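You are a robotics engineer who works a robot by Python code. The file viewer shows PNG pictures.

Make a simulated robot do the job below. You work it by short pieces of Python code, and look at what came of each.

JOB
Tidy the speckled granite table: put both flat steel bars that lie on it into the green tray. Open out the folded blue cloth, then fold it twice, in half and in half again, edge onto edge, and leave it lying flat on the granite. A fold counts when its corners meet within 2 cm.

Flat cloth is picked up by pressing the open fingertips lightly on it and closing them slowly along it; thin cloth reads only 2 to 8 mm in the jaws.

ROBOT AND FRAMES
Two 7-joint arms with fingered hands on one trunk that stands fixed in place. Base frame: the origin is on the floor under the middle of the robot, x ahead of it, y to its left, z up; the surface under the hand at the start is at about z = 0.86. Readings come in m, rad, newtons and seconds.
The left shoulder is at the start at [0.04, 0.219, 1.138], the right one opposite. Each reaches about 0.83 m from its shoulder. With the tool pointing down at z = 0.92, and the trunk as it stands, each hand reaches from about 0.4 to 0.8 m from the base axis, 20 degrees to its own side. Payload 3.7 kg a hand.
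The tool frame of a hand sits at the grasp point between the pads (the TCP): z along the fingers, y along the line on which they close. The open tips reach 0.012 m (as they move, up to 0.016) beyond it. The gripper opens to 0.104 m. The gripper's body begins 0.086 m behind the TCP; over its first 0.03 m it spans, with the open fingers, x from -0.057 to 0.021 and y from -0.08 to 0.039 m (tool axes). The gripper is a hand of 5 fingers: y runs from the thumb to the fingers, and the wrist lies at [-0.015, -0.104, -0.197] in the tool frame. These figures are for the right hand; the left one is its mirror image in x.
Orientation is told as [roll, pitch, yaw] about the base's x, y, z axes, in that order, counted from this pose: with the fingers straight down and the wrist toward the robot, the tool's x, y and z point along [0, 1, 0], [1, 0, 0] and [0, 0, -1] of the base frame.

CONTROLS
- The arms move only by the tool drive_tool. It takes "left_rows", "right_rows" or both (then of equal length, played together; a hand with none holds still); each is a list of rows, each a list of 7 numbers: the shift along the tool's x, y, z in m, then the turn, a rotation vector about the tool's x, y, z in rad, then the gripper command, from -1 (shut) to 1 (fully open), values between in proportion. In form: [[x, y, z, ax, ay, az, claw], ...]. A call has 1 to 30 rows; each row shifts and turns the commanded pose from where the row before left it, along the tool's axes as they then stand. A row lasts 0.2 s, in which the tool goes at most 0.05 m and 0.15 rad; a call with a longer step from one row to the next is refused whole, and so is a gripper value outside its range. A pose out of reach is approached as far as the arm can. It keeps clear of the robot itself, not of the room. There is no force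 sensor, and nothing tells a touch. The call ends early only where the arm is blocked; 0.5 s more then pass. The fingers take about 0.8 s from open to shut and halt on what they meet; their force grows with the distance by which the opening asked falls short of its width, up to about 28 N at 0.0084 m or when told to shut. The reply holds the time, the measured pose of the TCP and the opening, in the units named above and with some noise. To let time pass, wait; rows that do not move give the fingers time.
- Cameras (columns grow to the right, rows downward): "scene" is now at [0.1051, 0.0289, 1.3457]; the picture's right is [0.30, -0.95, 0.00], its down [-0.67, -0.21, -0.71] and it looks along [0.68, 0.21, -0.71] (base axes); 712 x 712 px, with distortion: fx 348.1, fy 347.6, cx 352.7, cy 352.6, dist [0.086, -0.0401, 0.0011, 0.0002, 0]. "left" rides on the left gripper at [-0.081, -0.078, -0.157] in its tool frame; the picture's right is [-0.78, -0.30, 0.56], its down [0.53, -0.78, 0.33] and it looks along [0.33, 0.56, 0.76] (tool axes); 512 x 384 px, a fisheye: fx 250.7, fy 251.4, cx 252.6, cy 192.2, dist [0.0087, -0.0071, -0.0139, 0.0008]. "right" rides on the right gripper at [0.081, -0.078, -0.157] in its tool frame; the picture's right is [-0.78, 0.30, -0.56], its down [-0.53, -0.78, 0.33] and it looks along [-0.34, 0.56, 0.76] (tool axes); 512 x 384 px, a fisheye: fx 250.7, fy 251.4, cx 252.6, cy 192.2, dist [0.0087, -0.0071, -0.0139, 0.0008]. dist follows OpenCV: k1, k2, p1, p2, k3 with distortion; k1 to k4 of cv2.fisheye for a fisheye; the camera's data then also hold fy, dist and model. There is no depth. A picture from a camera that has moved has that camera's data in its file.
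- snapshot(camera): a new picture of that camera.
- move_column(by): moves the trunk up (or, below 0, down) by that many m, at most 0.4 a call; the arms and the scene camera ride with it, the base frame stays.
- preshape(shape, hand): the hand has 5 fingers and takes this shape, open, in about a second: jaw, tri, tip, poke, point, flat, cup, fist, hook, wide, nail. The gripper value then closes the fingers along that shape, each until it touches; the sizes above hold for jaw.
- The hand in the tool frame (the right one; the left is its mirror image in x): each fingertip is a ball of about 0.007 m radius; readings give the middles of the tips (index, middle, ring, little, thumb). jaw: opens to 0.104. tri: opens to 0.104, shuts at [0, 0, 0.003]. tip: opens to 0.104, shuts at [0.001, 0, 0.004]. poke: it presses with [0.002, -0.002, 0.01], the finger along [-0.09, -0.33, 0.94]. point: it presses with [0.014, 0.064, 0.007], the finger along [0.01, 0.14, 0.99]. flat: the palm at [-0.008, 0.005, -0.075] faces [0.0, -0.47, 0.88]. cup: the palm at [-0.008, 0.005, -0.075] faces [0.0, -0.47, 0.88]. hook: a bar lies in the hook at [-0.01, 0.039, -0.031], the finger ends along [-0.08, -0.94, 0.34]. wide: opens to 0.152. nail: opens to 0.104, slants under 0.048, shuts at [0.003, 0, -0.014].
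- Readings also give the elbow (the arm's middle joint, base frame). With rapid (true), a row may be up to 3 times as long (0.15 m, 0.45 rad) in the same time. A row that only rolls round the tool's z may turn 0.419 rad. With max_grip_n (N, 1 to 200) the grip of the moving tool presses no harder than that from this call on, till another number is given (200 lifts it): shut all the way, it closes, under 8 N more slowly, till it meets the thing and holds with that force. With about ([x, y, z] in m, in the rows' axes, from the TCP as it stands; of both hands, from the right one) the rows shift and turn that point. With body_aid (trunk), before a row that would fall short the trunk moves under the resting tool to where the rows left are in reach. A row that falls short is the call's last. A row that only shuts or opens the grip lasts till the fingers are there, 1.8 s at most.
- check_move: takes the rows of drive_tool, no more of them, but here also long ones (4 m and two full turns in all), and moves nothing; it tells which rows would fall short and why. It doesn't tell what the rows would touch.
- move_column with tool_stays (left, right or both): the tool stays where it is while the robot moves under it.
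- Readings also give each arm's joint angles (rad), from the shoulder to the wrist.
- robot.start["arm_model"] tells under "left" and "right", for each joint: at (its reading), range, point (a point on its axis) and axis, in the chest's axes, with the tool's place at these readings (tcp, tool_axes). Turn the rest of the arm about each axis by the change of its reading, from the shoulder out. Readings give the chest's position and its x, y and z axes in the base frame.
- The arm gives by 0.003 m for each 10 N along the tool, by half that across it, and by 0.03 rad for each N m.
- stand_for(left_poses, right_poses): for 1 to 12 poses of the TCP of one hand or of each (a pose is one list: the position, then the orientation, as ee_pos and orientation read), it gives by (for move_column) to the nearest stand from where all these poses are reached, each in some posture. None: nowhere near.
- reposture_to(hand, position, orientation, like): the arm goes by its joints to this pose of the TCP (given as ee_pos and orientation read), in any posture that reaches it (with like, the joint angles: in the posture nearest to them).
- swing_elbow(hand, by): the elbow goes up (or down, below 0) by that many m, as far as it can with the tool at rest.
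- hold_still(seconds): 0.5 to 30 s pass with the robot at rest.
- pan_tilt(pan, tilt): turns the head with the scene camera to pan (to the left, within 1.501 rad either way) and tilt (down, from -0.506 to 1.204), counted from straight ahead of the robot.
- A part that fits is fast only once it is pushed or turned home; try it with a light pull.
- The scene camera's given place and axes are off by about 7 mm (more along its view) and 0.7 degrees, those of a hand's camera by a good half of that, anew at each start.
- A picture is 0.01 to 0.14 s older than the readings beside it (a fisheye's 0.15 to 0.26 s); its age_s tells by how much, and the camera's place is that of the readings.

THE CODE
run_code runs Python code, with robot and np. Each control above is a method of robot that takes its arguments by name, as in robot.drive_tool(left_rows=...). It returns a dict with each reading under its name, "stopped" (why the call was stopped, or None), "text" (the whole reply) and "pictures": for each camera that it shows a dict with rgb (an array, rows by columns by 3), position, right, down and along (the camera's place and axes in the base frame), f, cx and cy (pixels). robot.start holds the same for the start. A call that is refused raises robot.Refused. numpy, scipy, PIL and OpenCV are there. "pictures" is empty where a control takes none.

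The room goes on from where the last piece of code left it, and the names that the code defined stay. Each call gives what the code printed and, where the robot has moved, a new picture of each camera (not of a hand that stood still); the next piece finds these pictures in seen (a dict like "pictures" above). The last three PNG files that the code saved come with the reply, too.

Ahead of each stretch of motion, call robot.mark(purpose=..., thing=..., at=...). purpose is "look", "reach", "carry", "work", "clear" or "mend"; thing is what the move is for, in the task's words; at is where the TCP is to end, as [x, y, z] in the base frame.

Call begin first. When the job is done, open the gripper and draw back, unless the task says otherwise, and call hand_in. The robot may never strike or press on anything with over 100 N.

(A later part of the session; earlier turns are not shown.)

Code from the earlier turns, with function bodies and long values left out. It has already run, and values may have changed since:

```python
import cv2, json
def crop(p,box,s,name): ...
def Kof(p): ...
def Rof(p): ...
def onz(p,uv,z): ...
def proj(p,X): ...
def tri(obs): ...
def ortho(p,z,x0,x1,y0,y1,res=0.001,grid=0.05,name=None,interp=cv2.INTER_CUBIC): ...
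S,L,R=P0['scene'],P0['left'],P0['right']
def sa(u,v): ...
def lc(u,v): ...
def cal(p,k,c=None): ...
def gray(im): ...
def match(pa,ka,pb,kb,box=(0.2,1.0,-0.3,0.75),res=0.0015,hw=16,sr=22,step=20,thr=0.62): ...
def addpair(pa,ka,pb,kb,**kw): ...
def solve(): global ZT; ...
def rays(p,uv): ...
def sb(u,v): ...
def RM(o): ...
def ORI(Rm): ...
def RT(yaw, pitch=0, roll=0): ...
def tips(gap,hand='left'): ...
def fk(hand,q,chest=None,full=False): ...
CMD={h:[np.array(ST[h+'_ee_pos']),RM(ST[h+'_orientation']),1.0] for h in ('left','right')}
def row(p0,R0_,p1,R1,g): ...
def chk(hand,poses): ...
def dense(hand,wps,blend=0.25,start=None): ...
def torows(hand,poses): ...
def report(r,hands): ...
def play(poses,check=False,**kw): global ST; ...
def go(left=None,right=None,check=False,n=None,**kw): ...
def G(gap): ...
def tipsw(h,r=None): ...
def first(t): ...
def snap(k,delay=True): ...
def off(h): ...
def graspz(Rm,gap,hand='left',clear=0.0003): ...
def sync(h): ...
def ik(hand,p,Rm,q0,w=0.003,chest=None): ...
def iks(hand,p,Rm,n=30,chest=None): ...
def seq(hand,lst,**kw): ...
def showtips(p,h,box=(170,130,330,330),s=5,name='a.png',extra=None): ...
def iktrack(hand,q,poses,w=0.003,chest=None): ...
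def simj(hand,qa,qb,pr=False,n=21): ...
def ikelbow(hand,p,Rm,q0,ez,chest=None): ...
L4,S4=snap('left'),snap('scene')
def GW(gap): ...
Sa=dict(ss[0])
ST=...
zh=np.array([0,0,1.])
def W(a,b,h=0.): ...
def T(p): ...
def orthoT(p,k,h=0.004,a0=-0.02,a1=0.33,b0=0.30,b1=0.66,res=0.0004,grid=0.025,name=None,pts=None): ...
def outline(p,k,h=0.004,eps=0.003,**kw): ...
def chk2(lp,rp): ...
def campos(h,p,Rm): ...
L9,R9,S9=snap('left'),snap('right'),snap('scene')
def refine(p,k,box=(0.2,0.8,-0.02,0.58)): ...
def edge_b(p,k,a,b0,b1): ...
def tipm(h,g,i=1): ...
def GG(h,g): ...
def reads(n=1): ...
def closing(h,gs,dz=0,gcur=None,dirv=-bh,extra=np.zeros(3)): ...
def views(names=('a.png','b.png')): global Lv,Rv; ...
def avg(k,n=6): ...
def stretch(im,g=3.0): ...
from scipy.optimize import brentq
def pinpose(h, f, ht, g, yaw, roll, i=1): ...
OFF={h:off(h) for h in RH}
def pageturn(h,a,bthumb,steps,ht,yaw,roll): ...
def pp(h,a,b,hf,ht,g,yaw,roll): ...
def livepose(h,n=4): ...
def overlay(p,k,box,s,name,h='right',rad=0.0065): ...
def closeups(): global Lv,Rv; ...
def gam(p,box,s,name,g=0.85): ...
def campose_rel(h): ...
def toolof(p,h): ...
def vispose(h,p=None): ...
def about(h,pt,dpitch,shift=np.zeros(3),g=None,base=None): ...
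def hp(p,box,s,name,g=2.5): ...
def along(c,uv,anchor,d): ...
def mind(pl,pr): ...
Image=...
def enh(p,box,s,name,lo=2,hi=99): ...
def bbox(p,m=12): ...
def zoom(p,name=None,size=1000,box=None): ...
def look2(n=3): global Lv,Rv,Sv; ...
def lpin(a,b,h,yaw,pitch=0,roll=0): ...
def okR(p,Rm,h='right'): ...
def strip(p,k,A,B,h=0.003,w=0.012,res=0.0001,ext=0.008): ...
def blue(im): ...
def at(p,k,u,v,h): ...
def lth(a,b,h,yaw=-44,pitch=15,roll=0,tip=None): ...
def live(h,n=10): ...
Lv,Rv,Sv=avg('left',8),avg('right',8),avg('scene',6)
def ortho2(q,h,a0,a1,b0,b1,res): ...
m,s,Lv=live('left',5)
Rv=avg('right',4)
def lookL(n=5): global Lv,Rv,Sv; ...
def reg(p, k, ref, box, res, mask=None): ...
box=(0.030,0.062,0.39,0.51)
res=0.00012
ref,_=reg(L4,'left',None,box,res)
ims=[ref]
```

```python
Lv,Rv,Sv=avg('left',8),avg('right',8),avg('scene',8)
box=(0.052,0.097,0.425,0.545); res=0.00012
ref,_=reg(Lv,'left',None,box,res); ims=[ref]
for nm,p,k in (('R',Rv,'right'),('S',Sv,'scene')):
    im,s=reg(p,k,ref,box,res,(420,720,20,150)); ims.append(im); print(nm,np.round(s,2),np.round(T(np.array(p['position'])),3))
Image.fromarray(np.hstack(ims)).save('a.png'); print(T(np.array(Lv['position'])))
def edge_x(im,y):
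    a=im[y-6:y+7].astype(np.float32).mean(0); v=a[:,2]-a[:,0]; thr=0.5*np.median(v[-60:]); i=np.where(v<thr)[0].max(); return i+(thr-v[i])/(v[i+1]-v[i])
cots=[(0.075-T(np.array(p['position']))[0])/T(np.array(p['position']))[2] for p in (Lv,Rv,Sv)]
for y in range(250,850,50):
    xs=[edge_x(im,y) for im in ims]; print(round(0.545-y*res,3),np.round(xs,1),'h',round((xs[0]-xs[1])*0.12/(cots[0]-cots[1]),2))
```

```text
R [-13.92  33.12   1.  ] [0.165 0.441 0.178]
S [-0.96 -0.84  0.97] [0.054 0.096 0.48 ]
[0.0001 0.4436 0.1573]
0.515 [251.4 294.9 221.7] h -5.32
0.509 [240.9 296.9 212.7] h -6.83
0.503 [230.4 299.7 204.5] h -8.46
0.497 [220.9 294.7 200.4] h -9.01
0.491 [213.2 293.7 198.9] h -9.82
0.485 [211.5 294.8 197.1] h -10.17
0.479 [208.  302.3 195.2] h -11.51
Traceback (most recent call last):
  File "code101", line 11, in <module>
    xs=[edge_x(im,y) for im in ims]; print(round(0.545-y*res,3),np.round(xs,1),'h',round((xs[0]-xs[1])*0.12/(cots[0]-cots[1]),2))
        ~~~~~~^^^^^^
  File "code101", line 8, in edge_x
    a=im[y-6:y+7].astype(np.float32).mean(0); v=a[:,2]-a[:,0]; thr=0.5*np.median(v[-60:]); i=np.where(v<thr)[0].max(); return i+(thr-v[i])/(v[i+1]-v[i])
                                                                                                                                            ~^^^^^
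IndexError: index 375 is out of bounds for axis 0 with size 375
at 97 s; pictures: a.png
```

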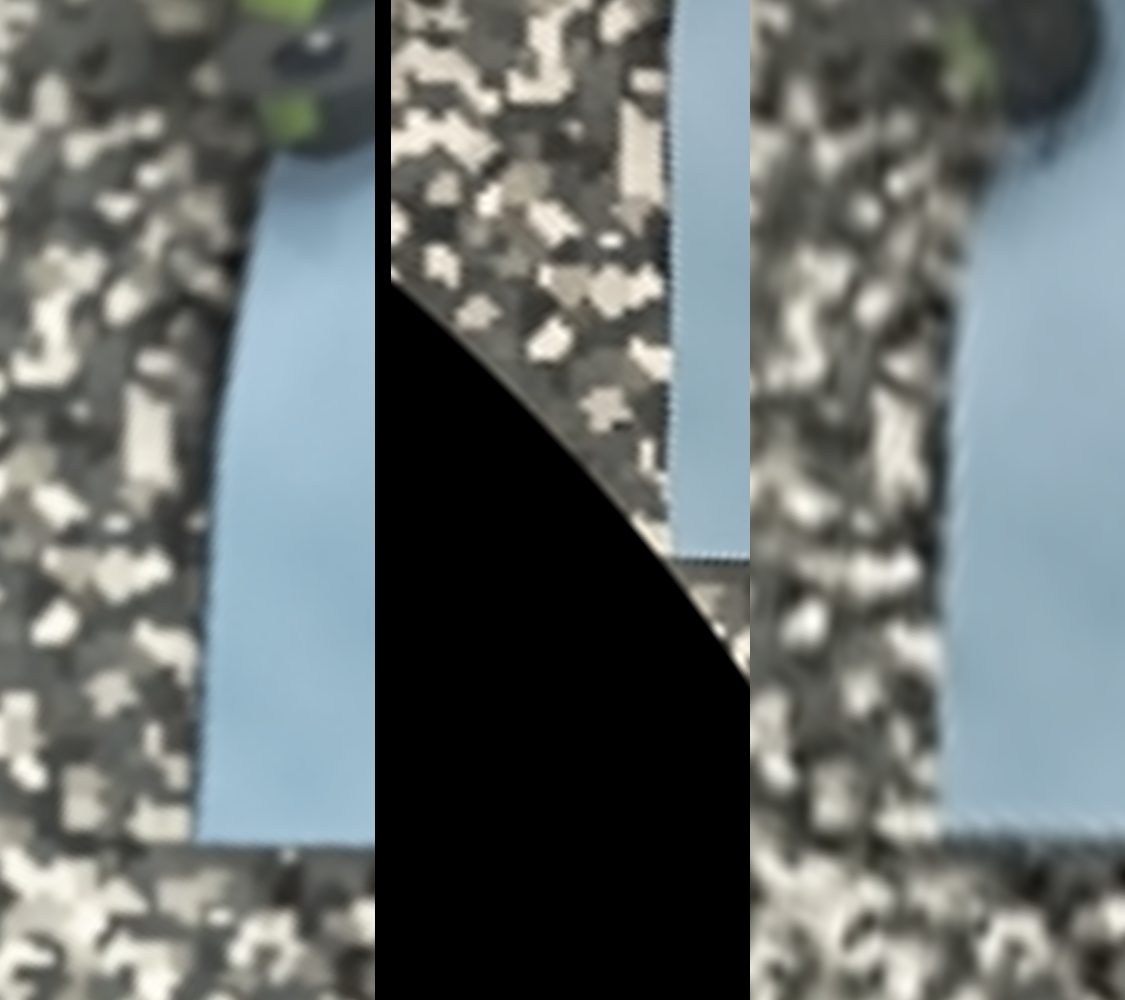

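```python
ps=[lth(0.083,0.527,0.0155,pitch=p) for p in (20,27,34,40,43)]
t=chk('left',ps)['text']; print(first(t))
if t.startswith('every'):
    robot.mark(purpose='look',thing='blue cloth: its two layers at the left edge',at=list(map(float,ps[-1][0])))
    r=seq('left',[(*p,None) for p in ps])
    m,s,Lv=live('left',10); print(np.round(m[4],1),T(np.array(Lv['position'])))
    zoom(Lv,'a.png',1300,(230,200,390,310))
```

```text
every row is in reach
left pos [0.4471, 0.2981, 0.9] err mm [-0.7  1.2  1. ] rot [0.013 0.002 0.006] gap 0.0495 q [2.347, 1.709, -2.578, 2.004, 2.876, -0.394, -1.576] elbow [0.0286, 0.5379, 1.0328]
stopped None clock 99.5 chest [0.0017, 0.004, 1.0672]
[ 83.1 526.9  16.2] [-0.0556  0.4421  0.1033]
at 100 s; pictures: scene, left, a.png
```

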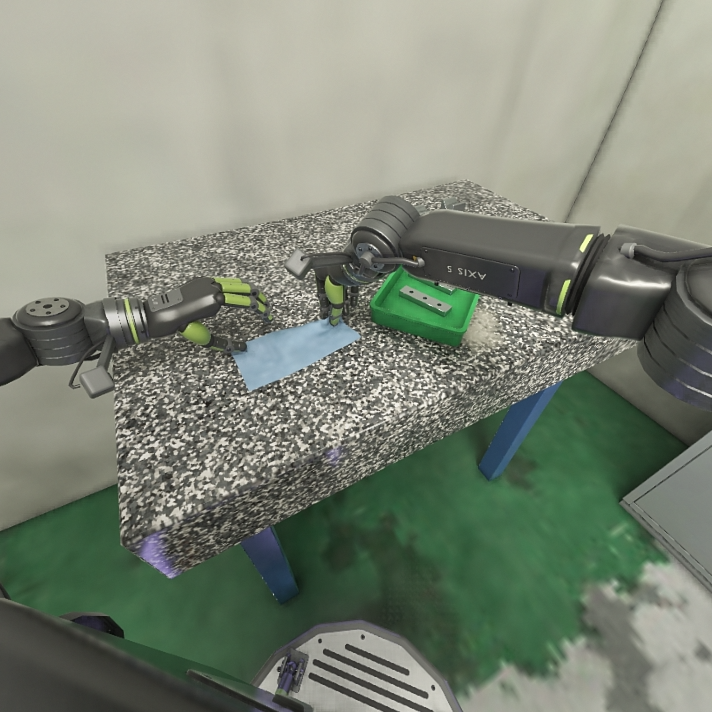

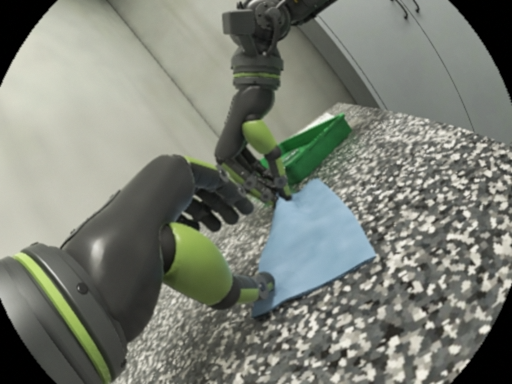

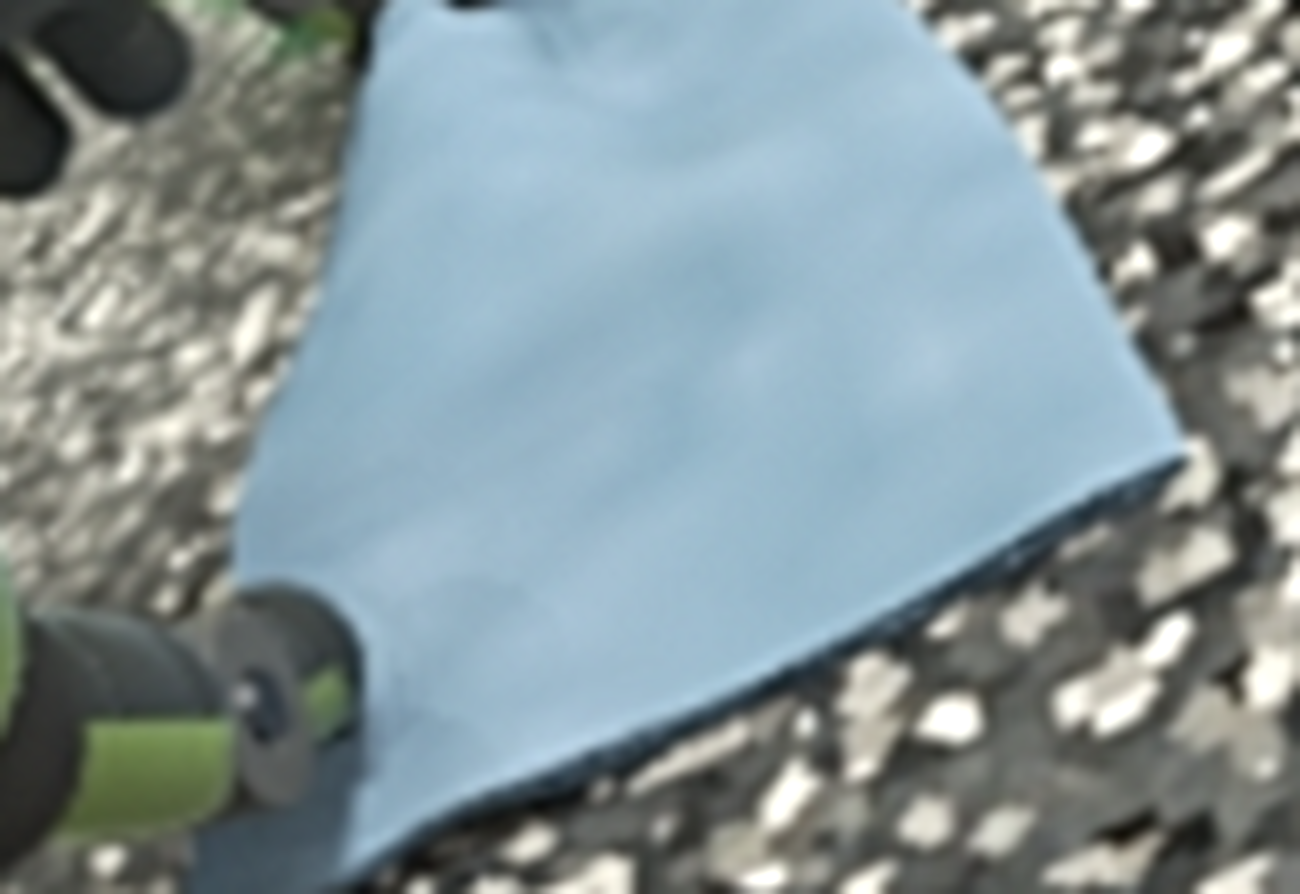

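```python
reads(); print(ST['right_joint angles'],ST['right_elbow'])
Lv=avg('left',12); Rv=avg('right',6)
s1=strip(Lv,'left',(0.075,0.443),(0.069,0.542),w=0.018)
g=np.clip(255*(s1/255.)**0.6,0,255).astype(np.uint8)
Image.fromarray(np.vstack([g,blue(s1)])).save('a.png')
im=zoom(Lv,None,1300,(240,245,385,330)); Image.fromarray(np.clip(255*(im/255.)**0.6,0,255).astype(np.uint8)).save('b.png')
orthoT(Rv,'right',0.003,0.02,0.32,0.39,0.59,0.00025,name='c.png');
```

```text
left gap 0.0495 
 [[131.8072 522.3083  58.7271]
 [131.6327 538.3108  58.4824]
 [128.6121 555.7217  61.7741]
 [ 82.8277 526.4915  16.0365]]
right gap 0.0 
 [[230.6652 530.9467  17.2735]
 [248.9638 529.2886  16.8022]
 [265.2386 525.2597  19.7257]
 [237.4471 516.803   17.1712]]
[1.714, -0.12, -1.775, 1.105, -1.656, 0.792, -2.564] [0.3502, -0.1636, 1.1066]
at 100 s; pictures: a.png, b.png, c.png
```

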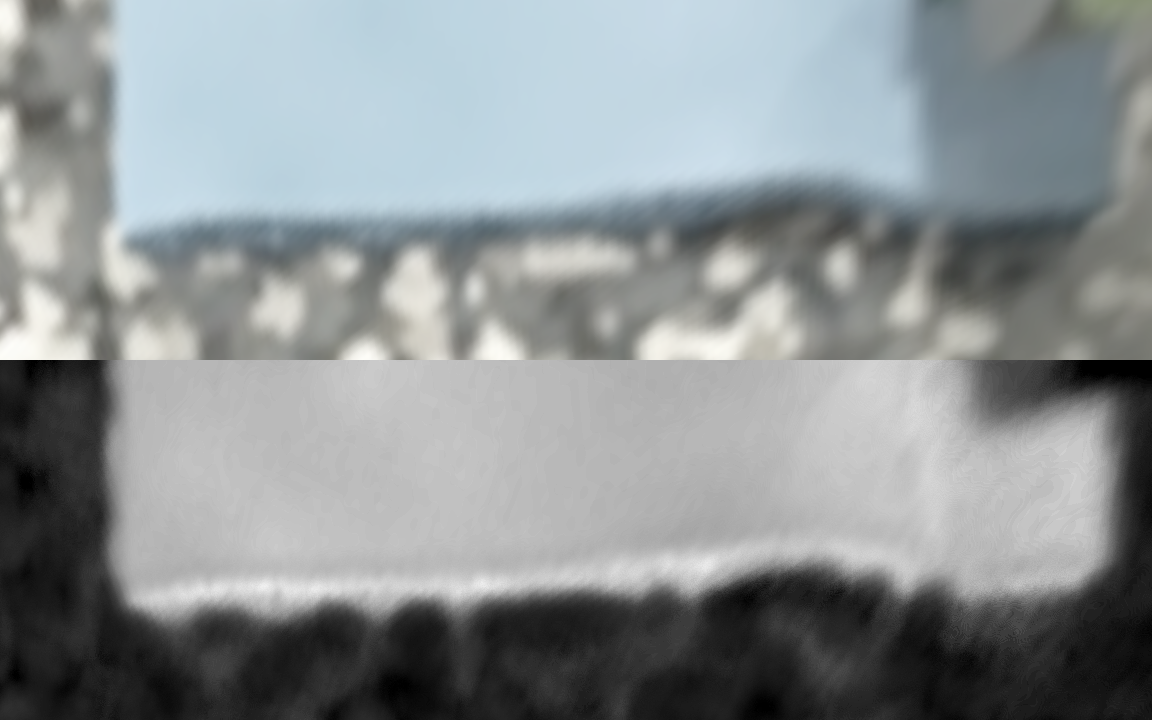

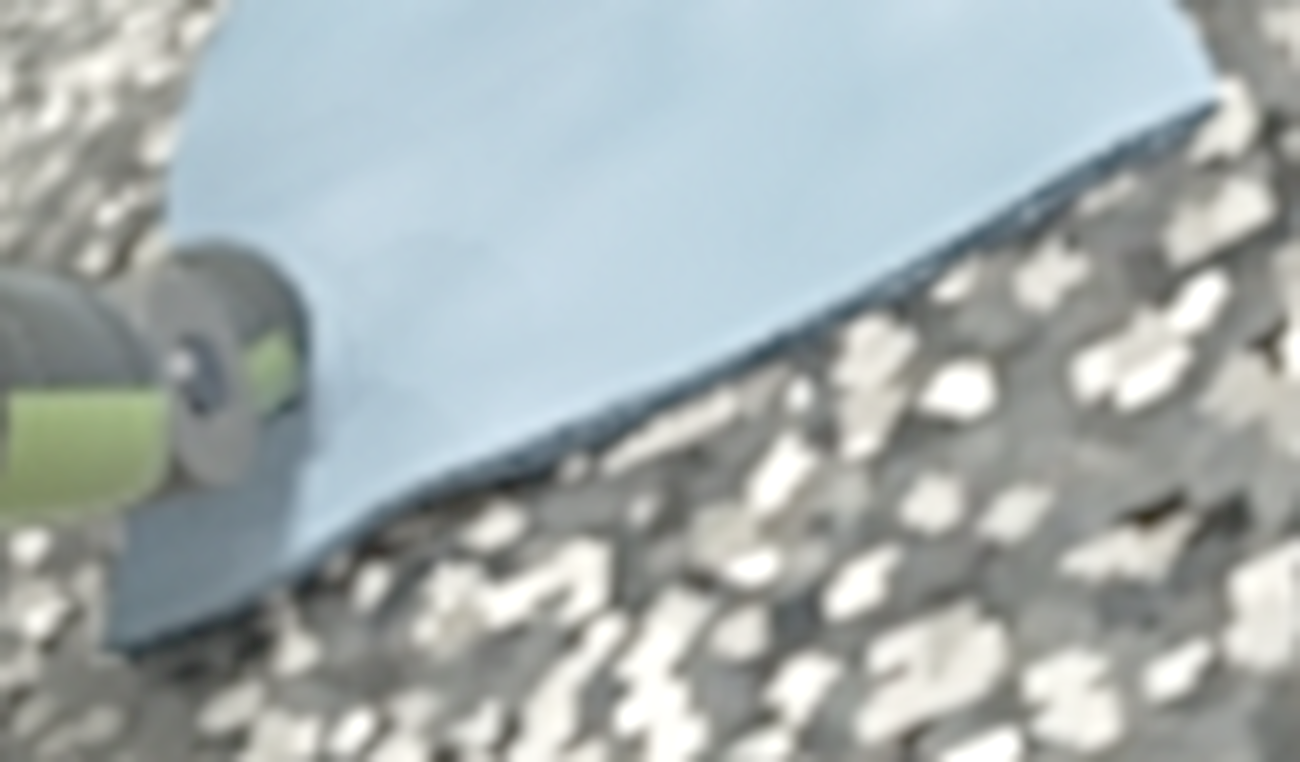

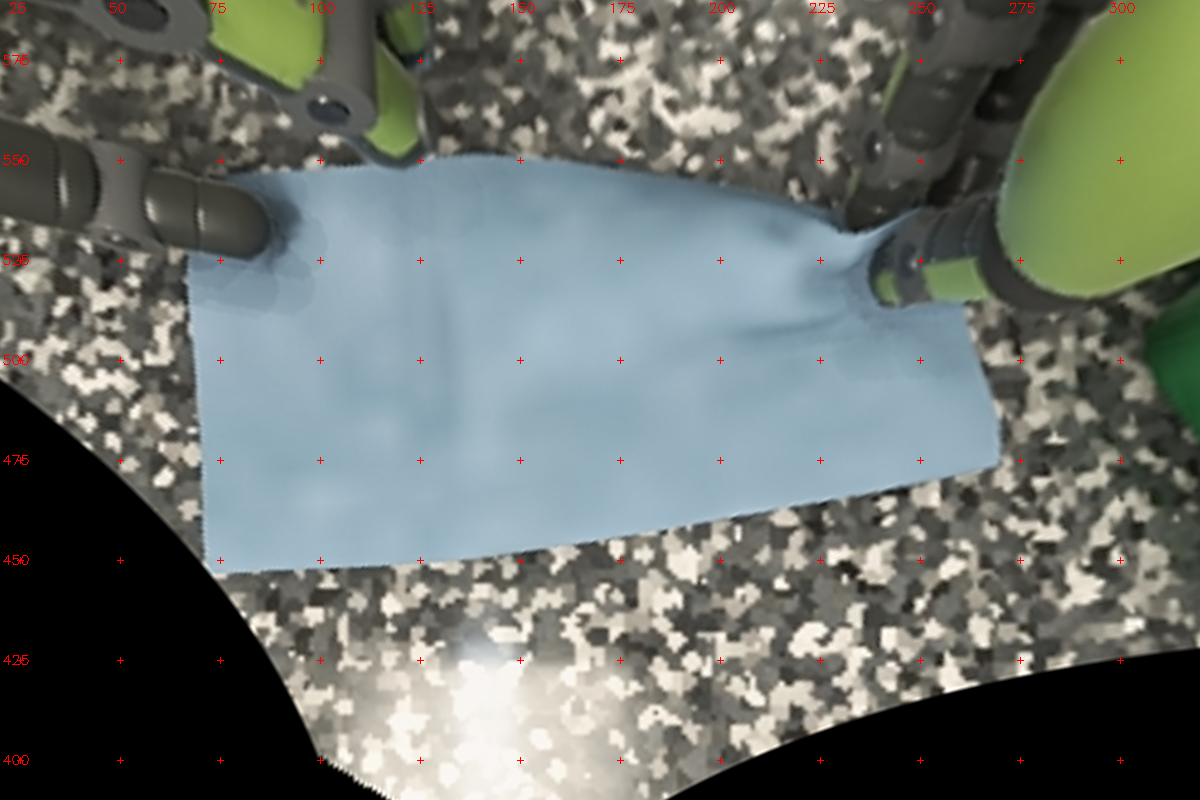

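```python
OFF['left']=np.array([-0.0007,0.0012,0.0014])
ps=[lth(a,0.527,h,pitch=43) for a,h in ((0.080,0.0135),(0.079,0.0112),(0.081,0.0107),(0.084,0.0107),(0.087,0.0107),(0.090,0.0107))]
t=chk('left',ps)['text']; print(first(t))
def lookL2(n=6):
    global Lv,Rv
    m,s,Lv=live('left',n); print(np.round(m[4],1),np.round(T(tipsw('left'))[4]*1000,1))
    im=zoom(Lv,None,1300,(225,225,400,345)); Image.fromarray(np.clip(255*(im/255.)**0.7,0,255).astype(np.uint8)).save('a.png')
    Rv=avg('right',4); orthoT(Rv,'right',0.004,0.04,0.22,0.43,0.58,0.00016,name='b.png')
if t.startswith('every'):
    robot.mark(purpose='work',thing='blue cloth: stroke the upper layer back',at=list(map(float,ps[-1][0])))
    r=seq('left',[(*p,None) for p in ps]); lookL2()
```

```text
left hand would fall short: row 2, 4, 6 (row 2: joint 3, 5 at its end (1 is at the shoulder); short by 0.004 m and 0.0 rad; another posture of the arm reaches the last pose; with body_aid the robot looks for a place from which the rows are in reach)
at 100 s; pictures: scene
```

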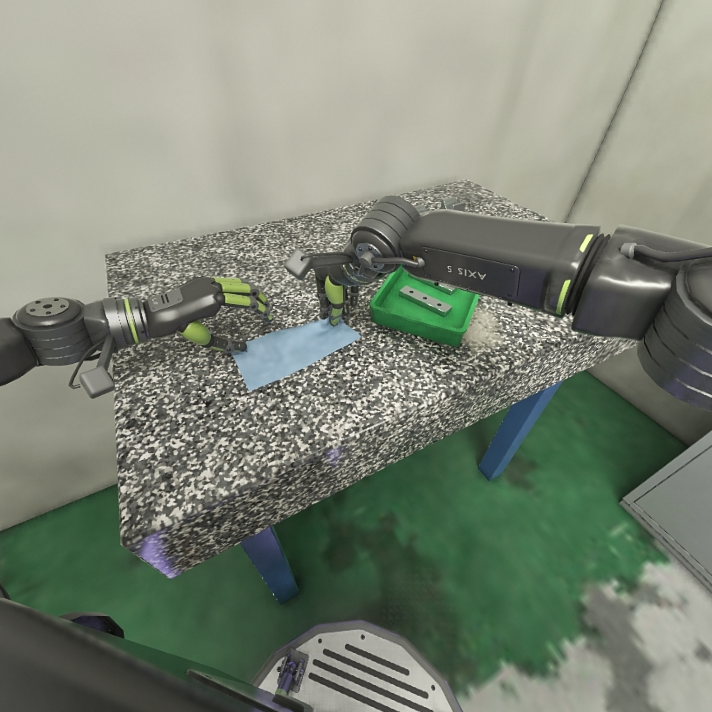

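```python
q0=np.array(ST['left_joint angles']); ch=np.array(ST['chest position'])
for yaw,pitch,roll in [(-44,35,0),(-44,28,0),(-44,20,0),(-35,35,0),(-30,30,0),(-55,35,0),(-44,30,10),(-44,30,-10),(-30,35,-10)]:
    ps=[lth(0.083,0.527,0.018,yaw,pitch,roll)]+[lth(a,0.527,0.0107,yaw,pitch,roll) for a in (0.079,0.09,0.11)]
    q,e=ik('left',ps[1][0],ps[1][1],q0)
    print(yaw,pitch,roll,np.round(q,2),round(e,4),first(chk('left',ps)['text'])[:110])
```

```text
-44 35 0 [ 2.25  1.65 -2.48  2.    2.61 -0.39 -1.27] 0.0001 every row is in reach
-44 28 0 [ 2.33  1.59 -2.51  2.01  2.29 -0.43 -0.91] 0.0002 every row is in reach
-44 20 0 [ 2.41  1.49 -2.57  2.    2.09 -0.49 -0.64] 0.0003 every row is in reach
-35 35 0 [ 2.01  1.68 -2.25  2.11  2.23 -0.19 -0.86] 0.0006 every row is in reach
-30 30 0 [ 2.41  1.7  -2.57  2.16  1.43 -0.32 -0.03] 0.0008 every row is in reach
-55 35 0 [ 2.06  1.55 -2.31  1.87  2.86 -0.61 -1.54] 0.0012 every row is in reach
-44 30 10 [ 2.32  1.51 -2.57  1.86  2.78 -0.56 -1.26] 0.0001 every row is in reach
-44 30 -10 [ 2.21  1.67 -2.39  2.14  1.79 -0.28 -0.56] 0.0006 every row is in reach
-30 35 -10 [ 0.69  1.68 -1.05  2.28  2.86  0.26 -1.53] 0.0026 every row is in reach
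at 100 s; pictures: scene
```

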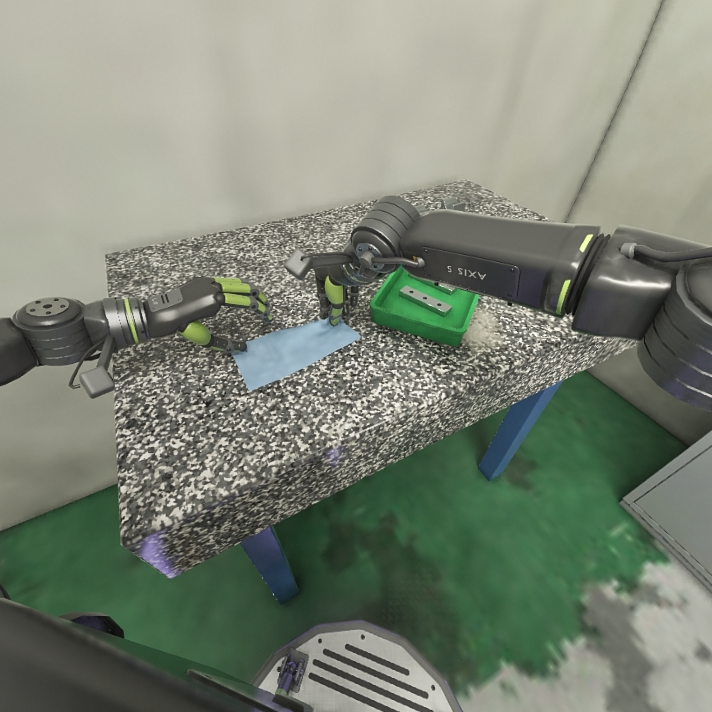

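```python
YP=dict(yaw=-43,pitch=33)
ps=[lth(0.081,0.527,0.016,yaw=-43.5,pitch=38),lth(0.078,0.527,0.015,**YP),lth(0.077,0.527,0.0135,**YP)]
robot.mark(purpose='reach',thing='blue cloth: upper layer at its left corner',at=list(map(float,ps[-1][0])))
r=seq('left',[(*p,None) for p in ps]); lookL2()
```

```text
left pos [0.447, 0.3006, 0.8927] err mm [0.7 1.9 0. ] rot [-0.    -0.003 -0.006] gap 0.0495 q [2.135, 1.646, -2.321, 2.019, 2.463, -0.398, -1.103] elbow [0.0405, 0.5369, 1.0502]
stopped None clock 100.5 chest [0.0017, 0.0041, 1.0672]
[ 76.8 527.3  12.4] [ 77.4 527.8  12.7]
at 101 s; pictures: scene, left, a.png, b.png
```

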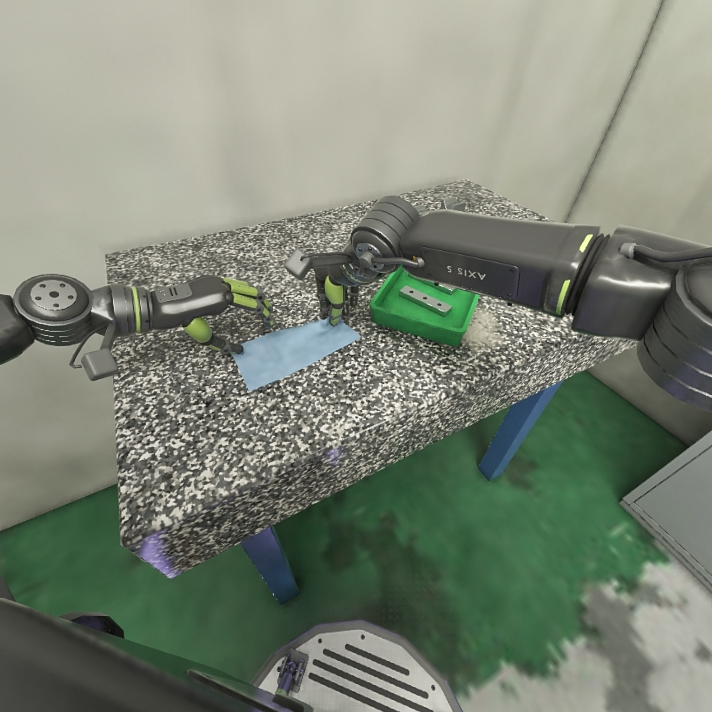

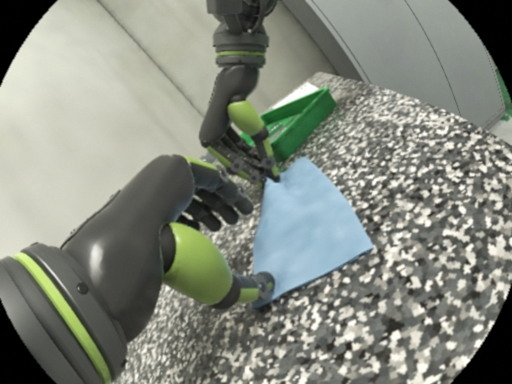

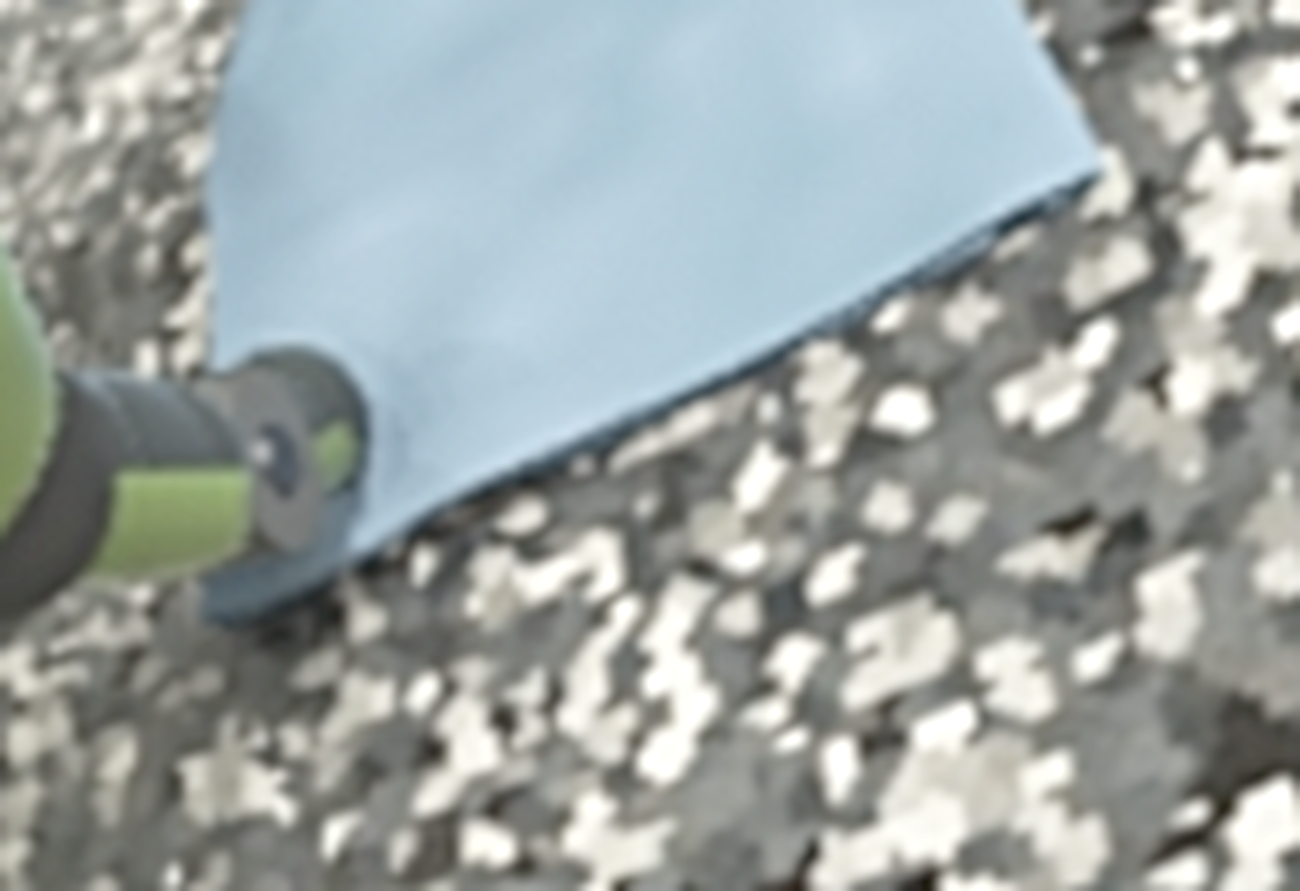

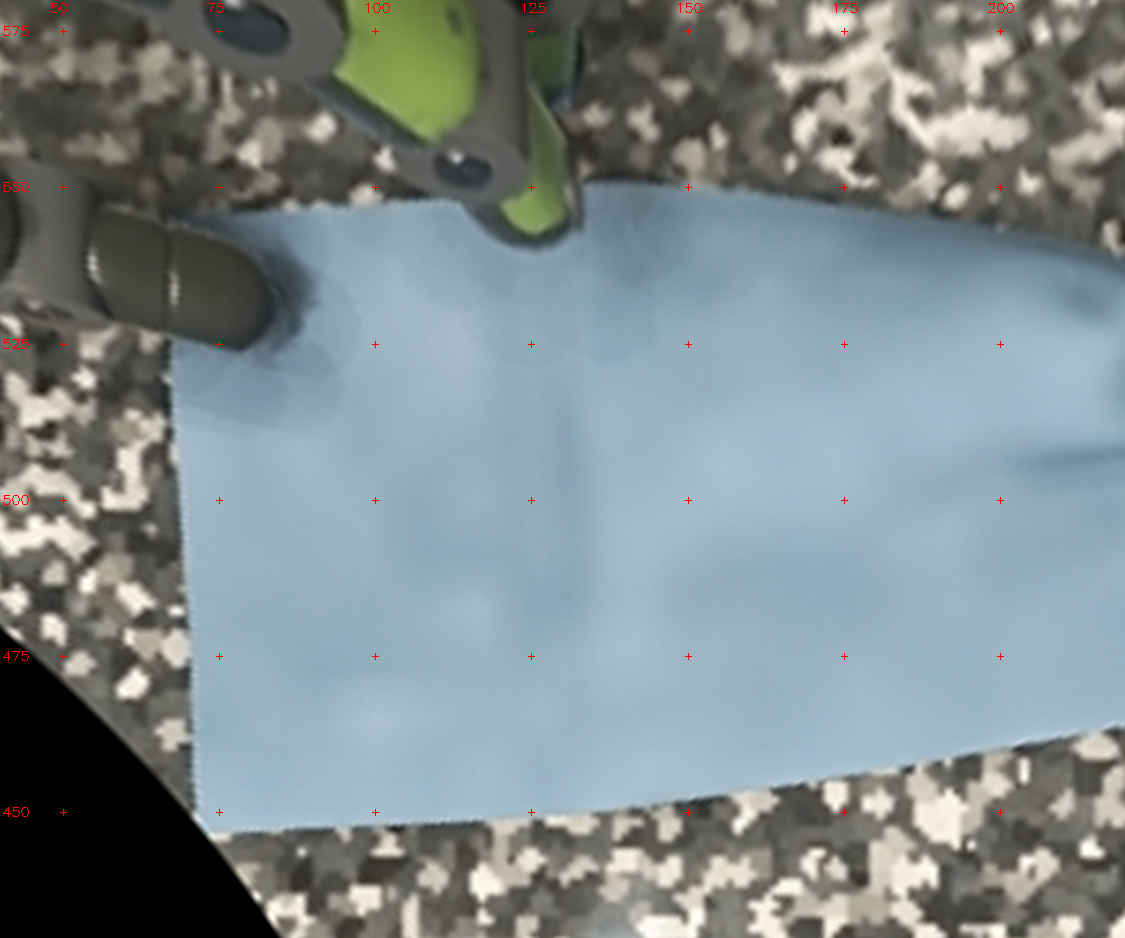

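```python
ps=[lth(a,0.527,h,**YP) for a,h in ((0.079,0.0122),(0.0815,0.0117),(0.084,0.0116),(0.087,0.0116))]
robot.mark(purpose='work',thing='blue cloth: stroke the upper layer back',at=list(map(float,ps[-1][0])))
r=seq('left',[(*p,None) for p in ps]); lookL2()
```

```text
left pos [0.453, 0.2923, 0.8907] err mm [-0.3  0.7 -0.1] rot [-0.001 -0.001 -0.008] gap 0.0492 q [2.131, 1.604, -2.342, 2.018, 2.503, -0.356, -1.131] elbow [0.0511, 0.5402, 1.0577]
stopped None clock 101.8 chest [0.0018, 0.004, 1.0672]
[ 87.6 525.6   9.6] [ 87.5 526.2  10.7]
at 102 s; pictures: scene, left, a.png, b.png
```

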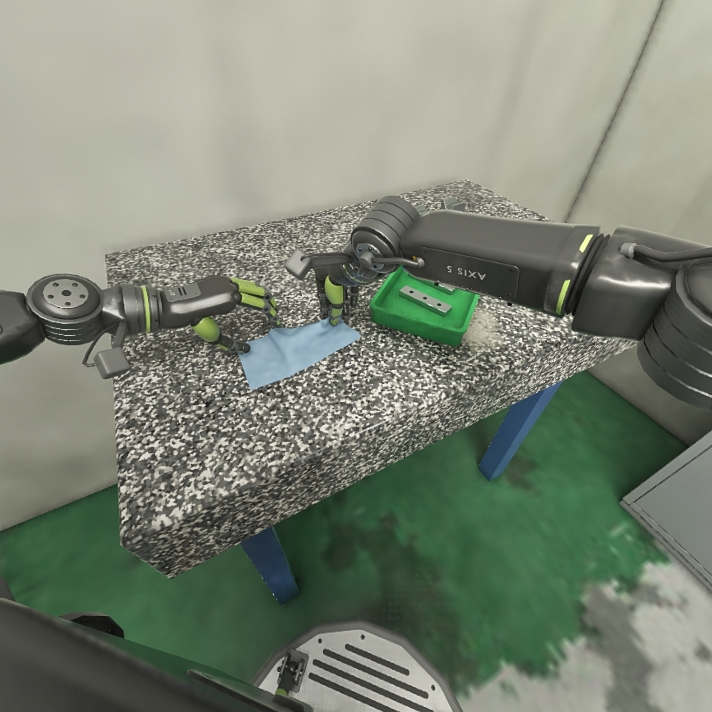

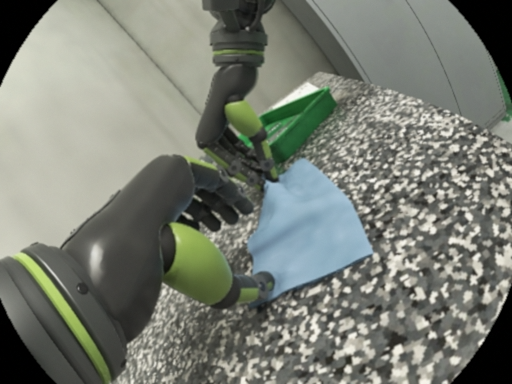

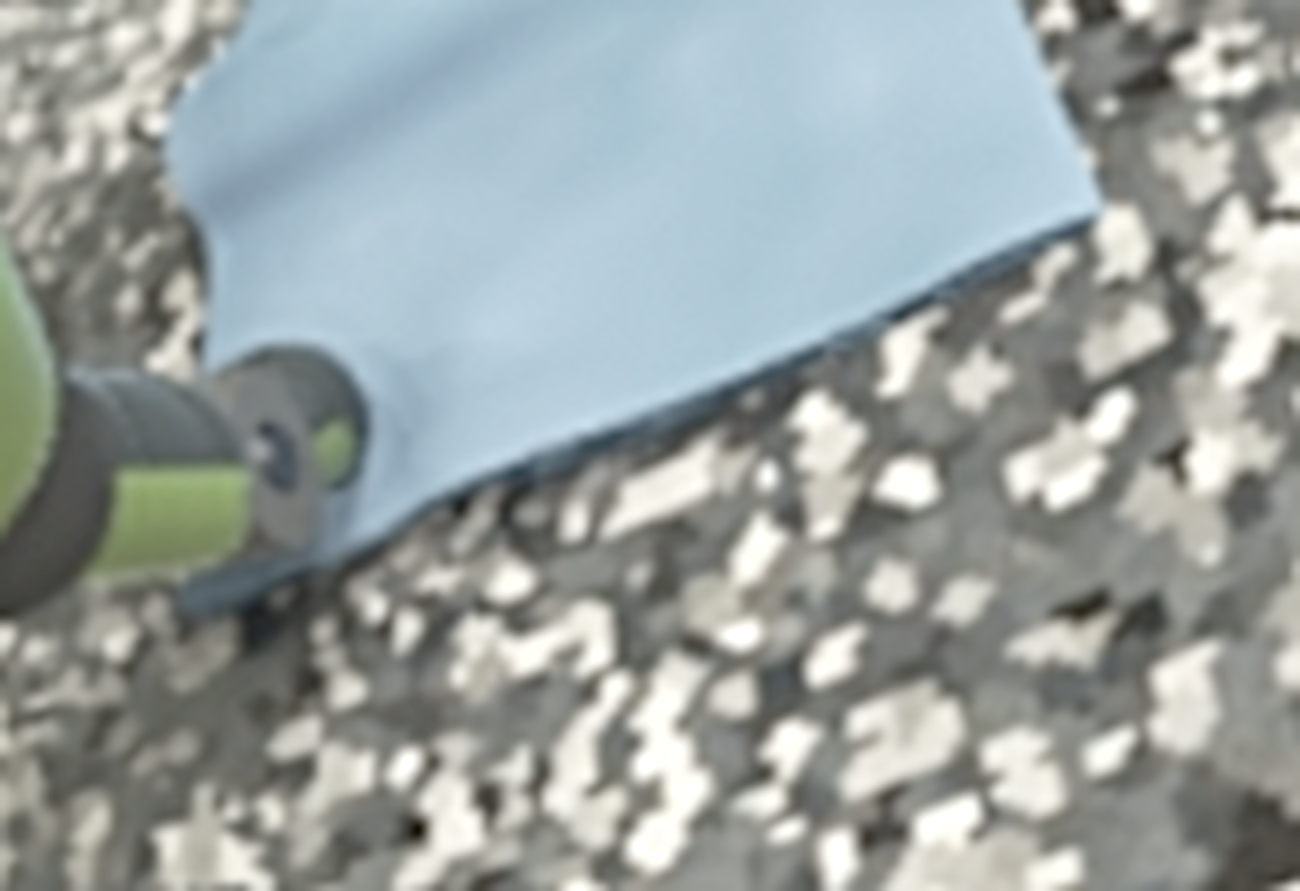

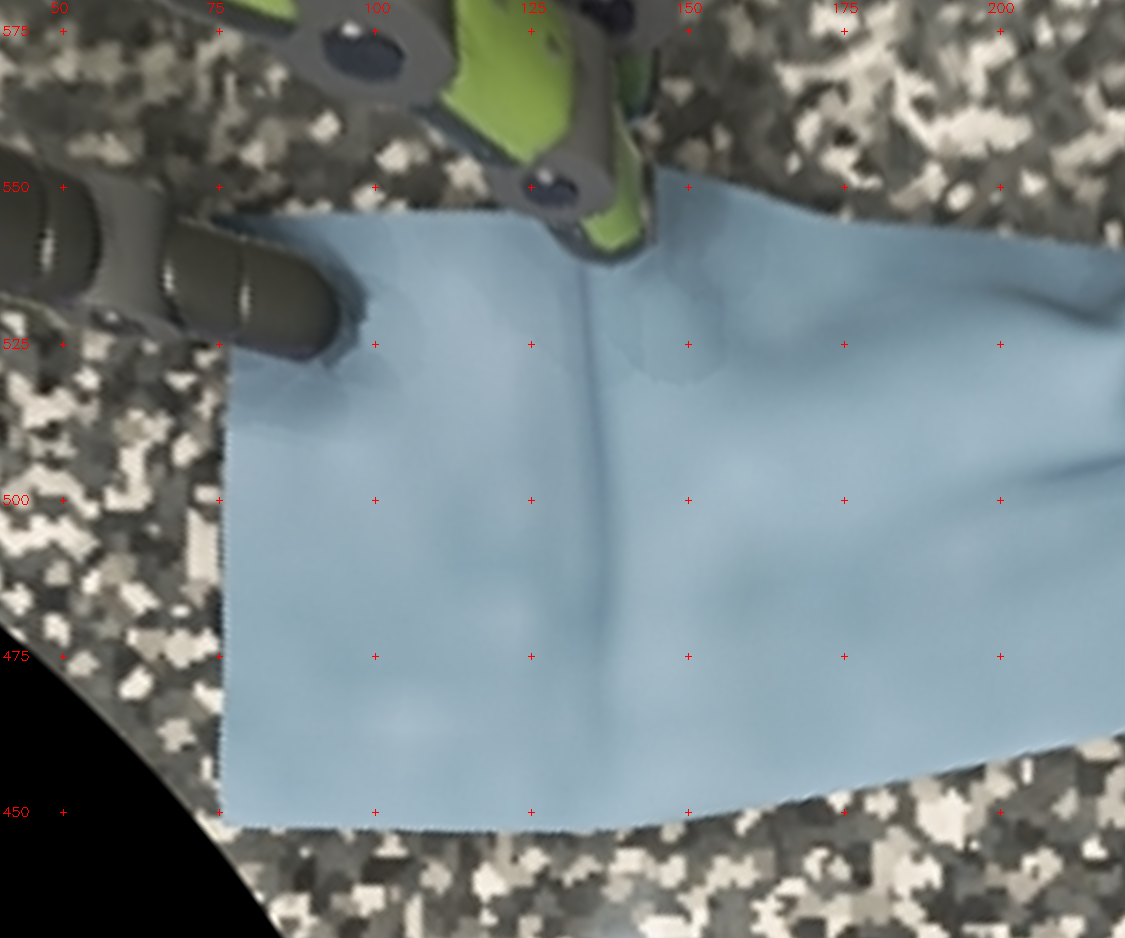

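```python
def lpose(th,hf,g,yaw,roll=0,dth=0):
    # th: thumb tip (a,b,h); hf: height of the index/middle tips
    tt=np.array([0.0008,-0.0083-g/2,0.0031]); tf=np.array([0.003,0.0072+g/2,0.0041])
    pt=brentq(lambda p:(RT(yaw,p,roll)@(tf-tt))[2]-(hf-th[2]),-60,60); Rm=RT(yaw,pt,roll)
    return (W(*th)-Rm@tt-OFF['left'],Rm,GW(g))
q0=np.array(ST['left_joint angles'])
for yaw in (-85,-95,-105):
    P=lpose((0.078,0.538,0.012),0.009,0.05,yaw)
    mid=lth(0.08,0.53,0.03,yaw=-60,pitch=15)
    print(yaw,first(chk('left',[mid,(P[0]+0.015*zh,P[1]),P[:2]])['text'])[:200],round(mind([P],[CMD['right']]),3))
    q=q0.copy()
    for w in (mid,P): q,e=ik('left',w[0],w[1],q)
    print(np.round(q,2),e)
    print(np.round(ik('left',P[0],P[1],[0.9,1.2,-0.95,1.8,1.8,-1.1,-0.8],chest=[0.001,0.003,1.13])[0],2))
```

```text
-85 every row is in reach 0.105
[ 2.15  1.1  -2.33  1.68  2.41 -1.06 -1.26] 4.818116849333454e-05
[ 0.97  1.12 -0.96  1.65  1.86 -1.35 -1.08]
-95 every row is in reach 0.109
[ 2.11  1.07 -2.29  1.63  2.44 -1.16 -1.43] 6.655385592249457e-05
[ 0.99  1.08 -0.96  1.61  1.89 -1.45 -1.23]
-105 every row is in reach 0.106
[ 2.08  1.03 -2.27  1.59  2.46 -1.27 -1.58] 8.186158017091564e-05
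[ 1.02  1.05 -0.97  1.57  1.91 -1.56 -1.38]
at 102 s; pictures: scene
```

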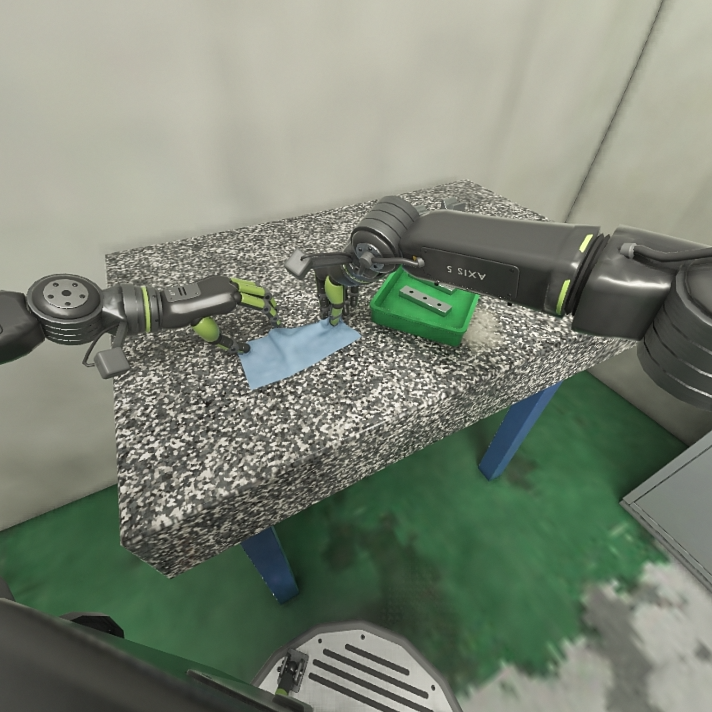

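```python
YW=-102
back=lth(0.077,0.527,0.0116,**YP); up=lth(0.076,0.528,0.024,yaw=-48,pitch=27); P=lpose((0.076,0.539,0.021),0.019,0.05,YW)
lw=[(back[0],back[1],None,0.006),(up[0],up[1],None,0.012),(P[0],P[1],P[2],0.02)]
go(left=lw,check=True)
robot.mark(purpose='reach',thing='blue cloth: upper layer at its left corner',at=list(map(float,P[0])))
r=go(left=lw); reads()
Lv,Rv=avg('left',5),avg('right',4)
orthoT(Lv,'left',0.004,0.04,0.20,0.43,0.58,0.00016,name='a.png',pts=T(tipsw('left'))); zoom(Lv,'b.png',1100,(200,170,370,340));
```

```text
13 rows: every row is in reach
left fingertips at the last pose, as now bent (base frame): [[0.415, 0.265, 0.878], [0.432, 0.262, 0.878], [0.448, 0.258, 0.882], [0.461, 0.252, 0.894], [0.435, 0.328, 0.88]]
left pos [0.429, 0.2961, 0.8824] err mm [1.1 2.4 0.2] rot [ 0.002 -0.007 -0.003] gap 0.0495 q [1.993, 1.1, -2.086, 1.602, 2.382, -1.321, -1.47] elbow [0.1896, 0.4951, 1.1241]
stopped None clock 104.8 chest [0.0015, 0.0026, 1.0647]
left gap 0.0495 
 [[107.0741 483.0681  17.8603]
 [120.4613 491.8352  17.5583]
 [135.2952 501.0771  21.7586]
 [ 76.0925 540.2696  20.5231]]
right gap 0.0 
 [[230.4628 531.0257  17.1656]
 [248.7601 529.3483  16.7126]
 [265.0278 525.3023  19.6524]
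 [237.2299 516.8748  17.0702]]
at 105 s; pictures: scene, left, a.png, b.png
```

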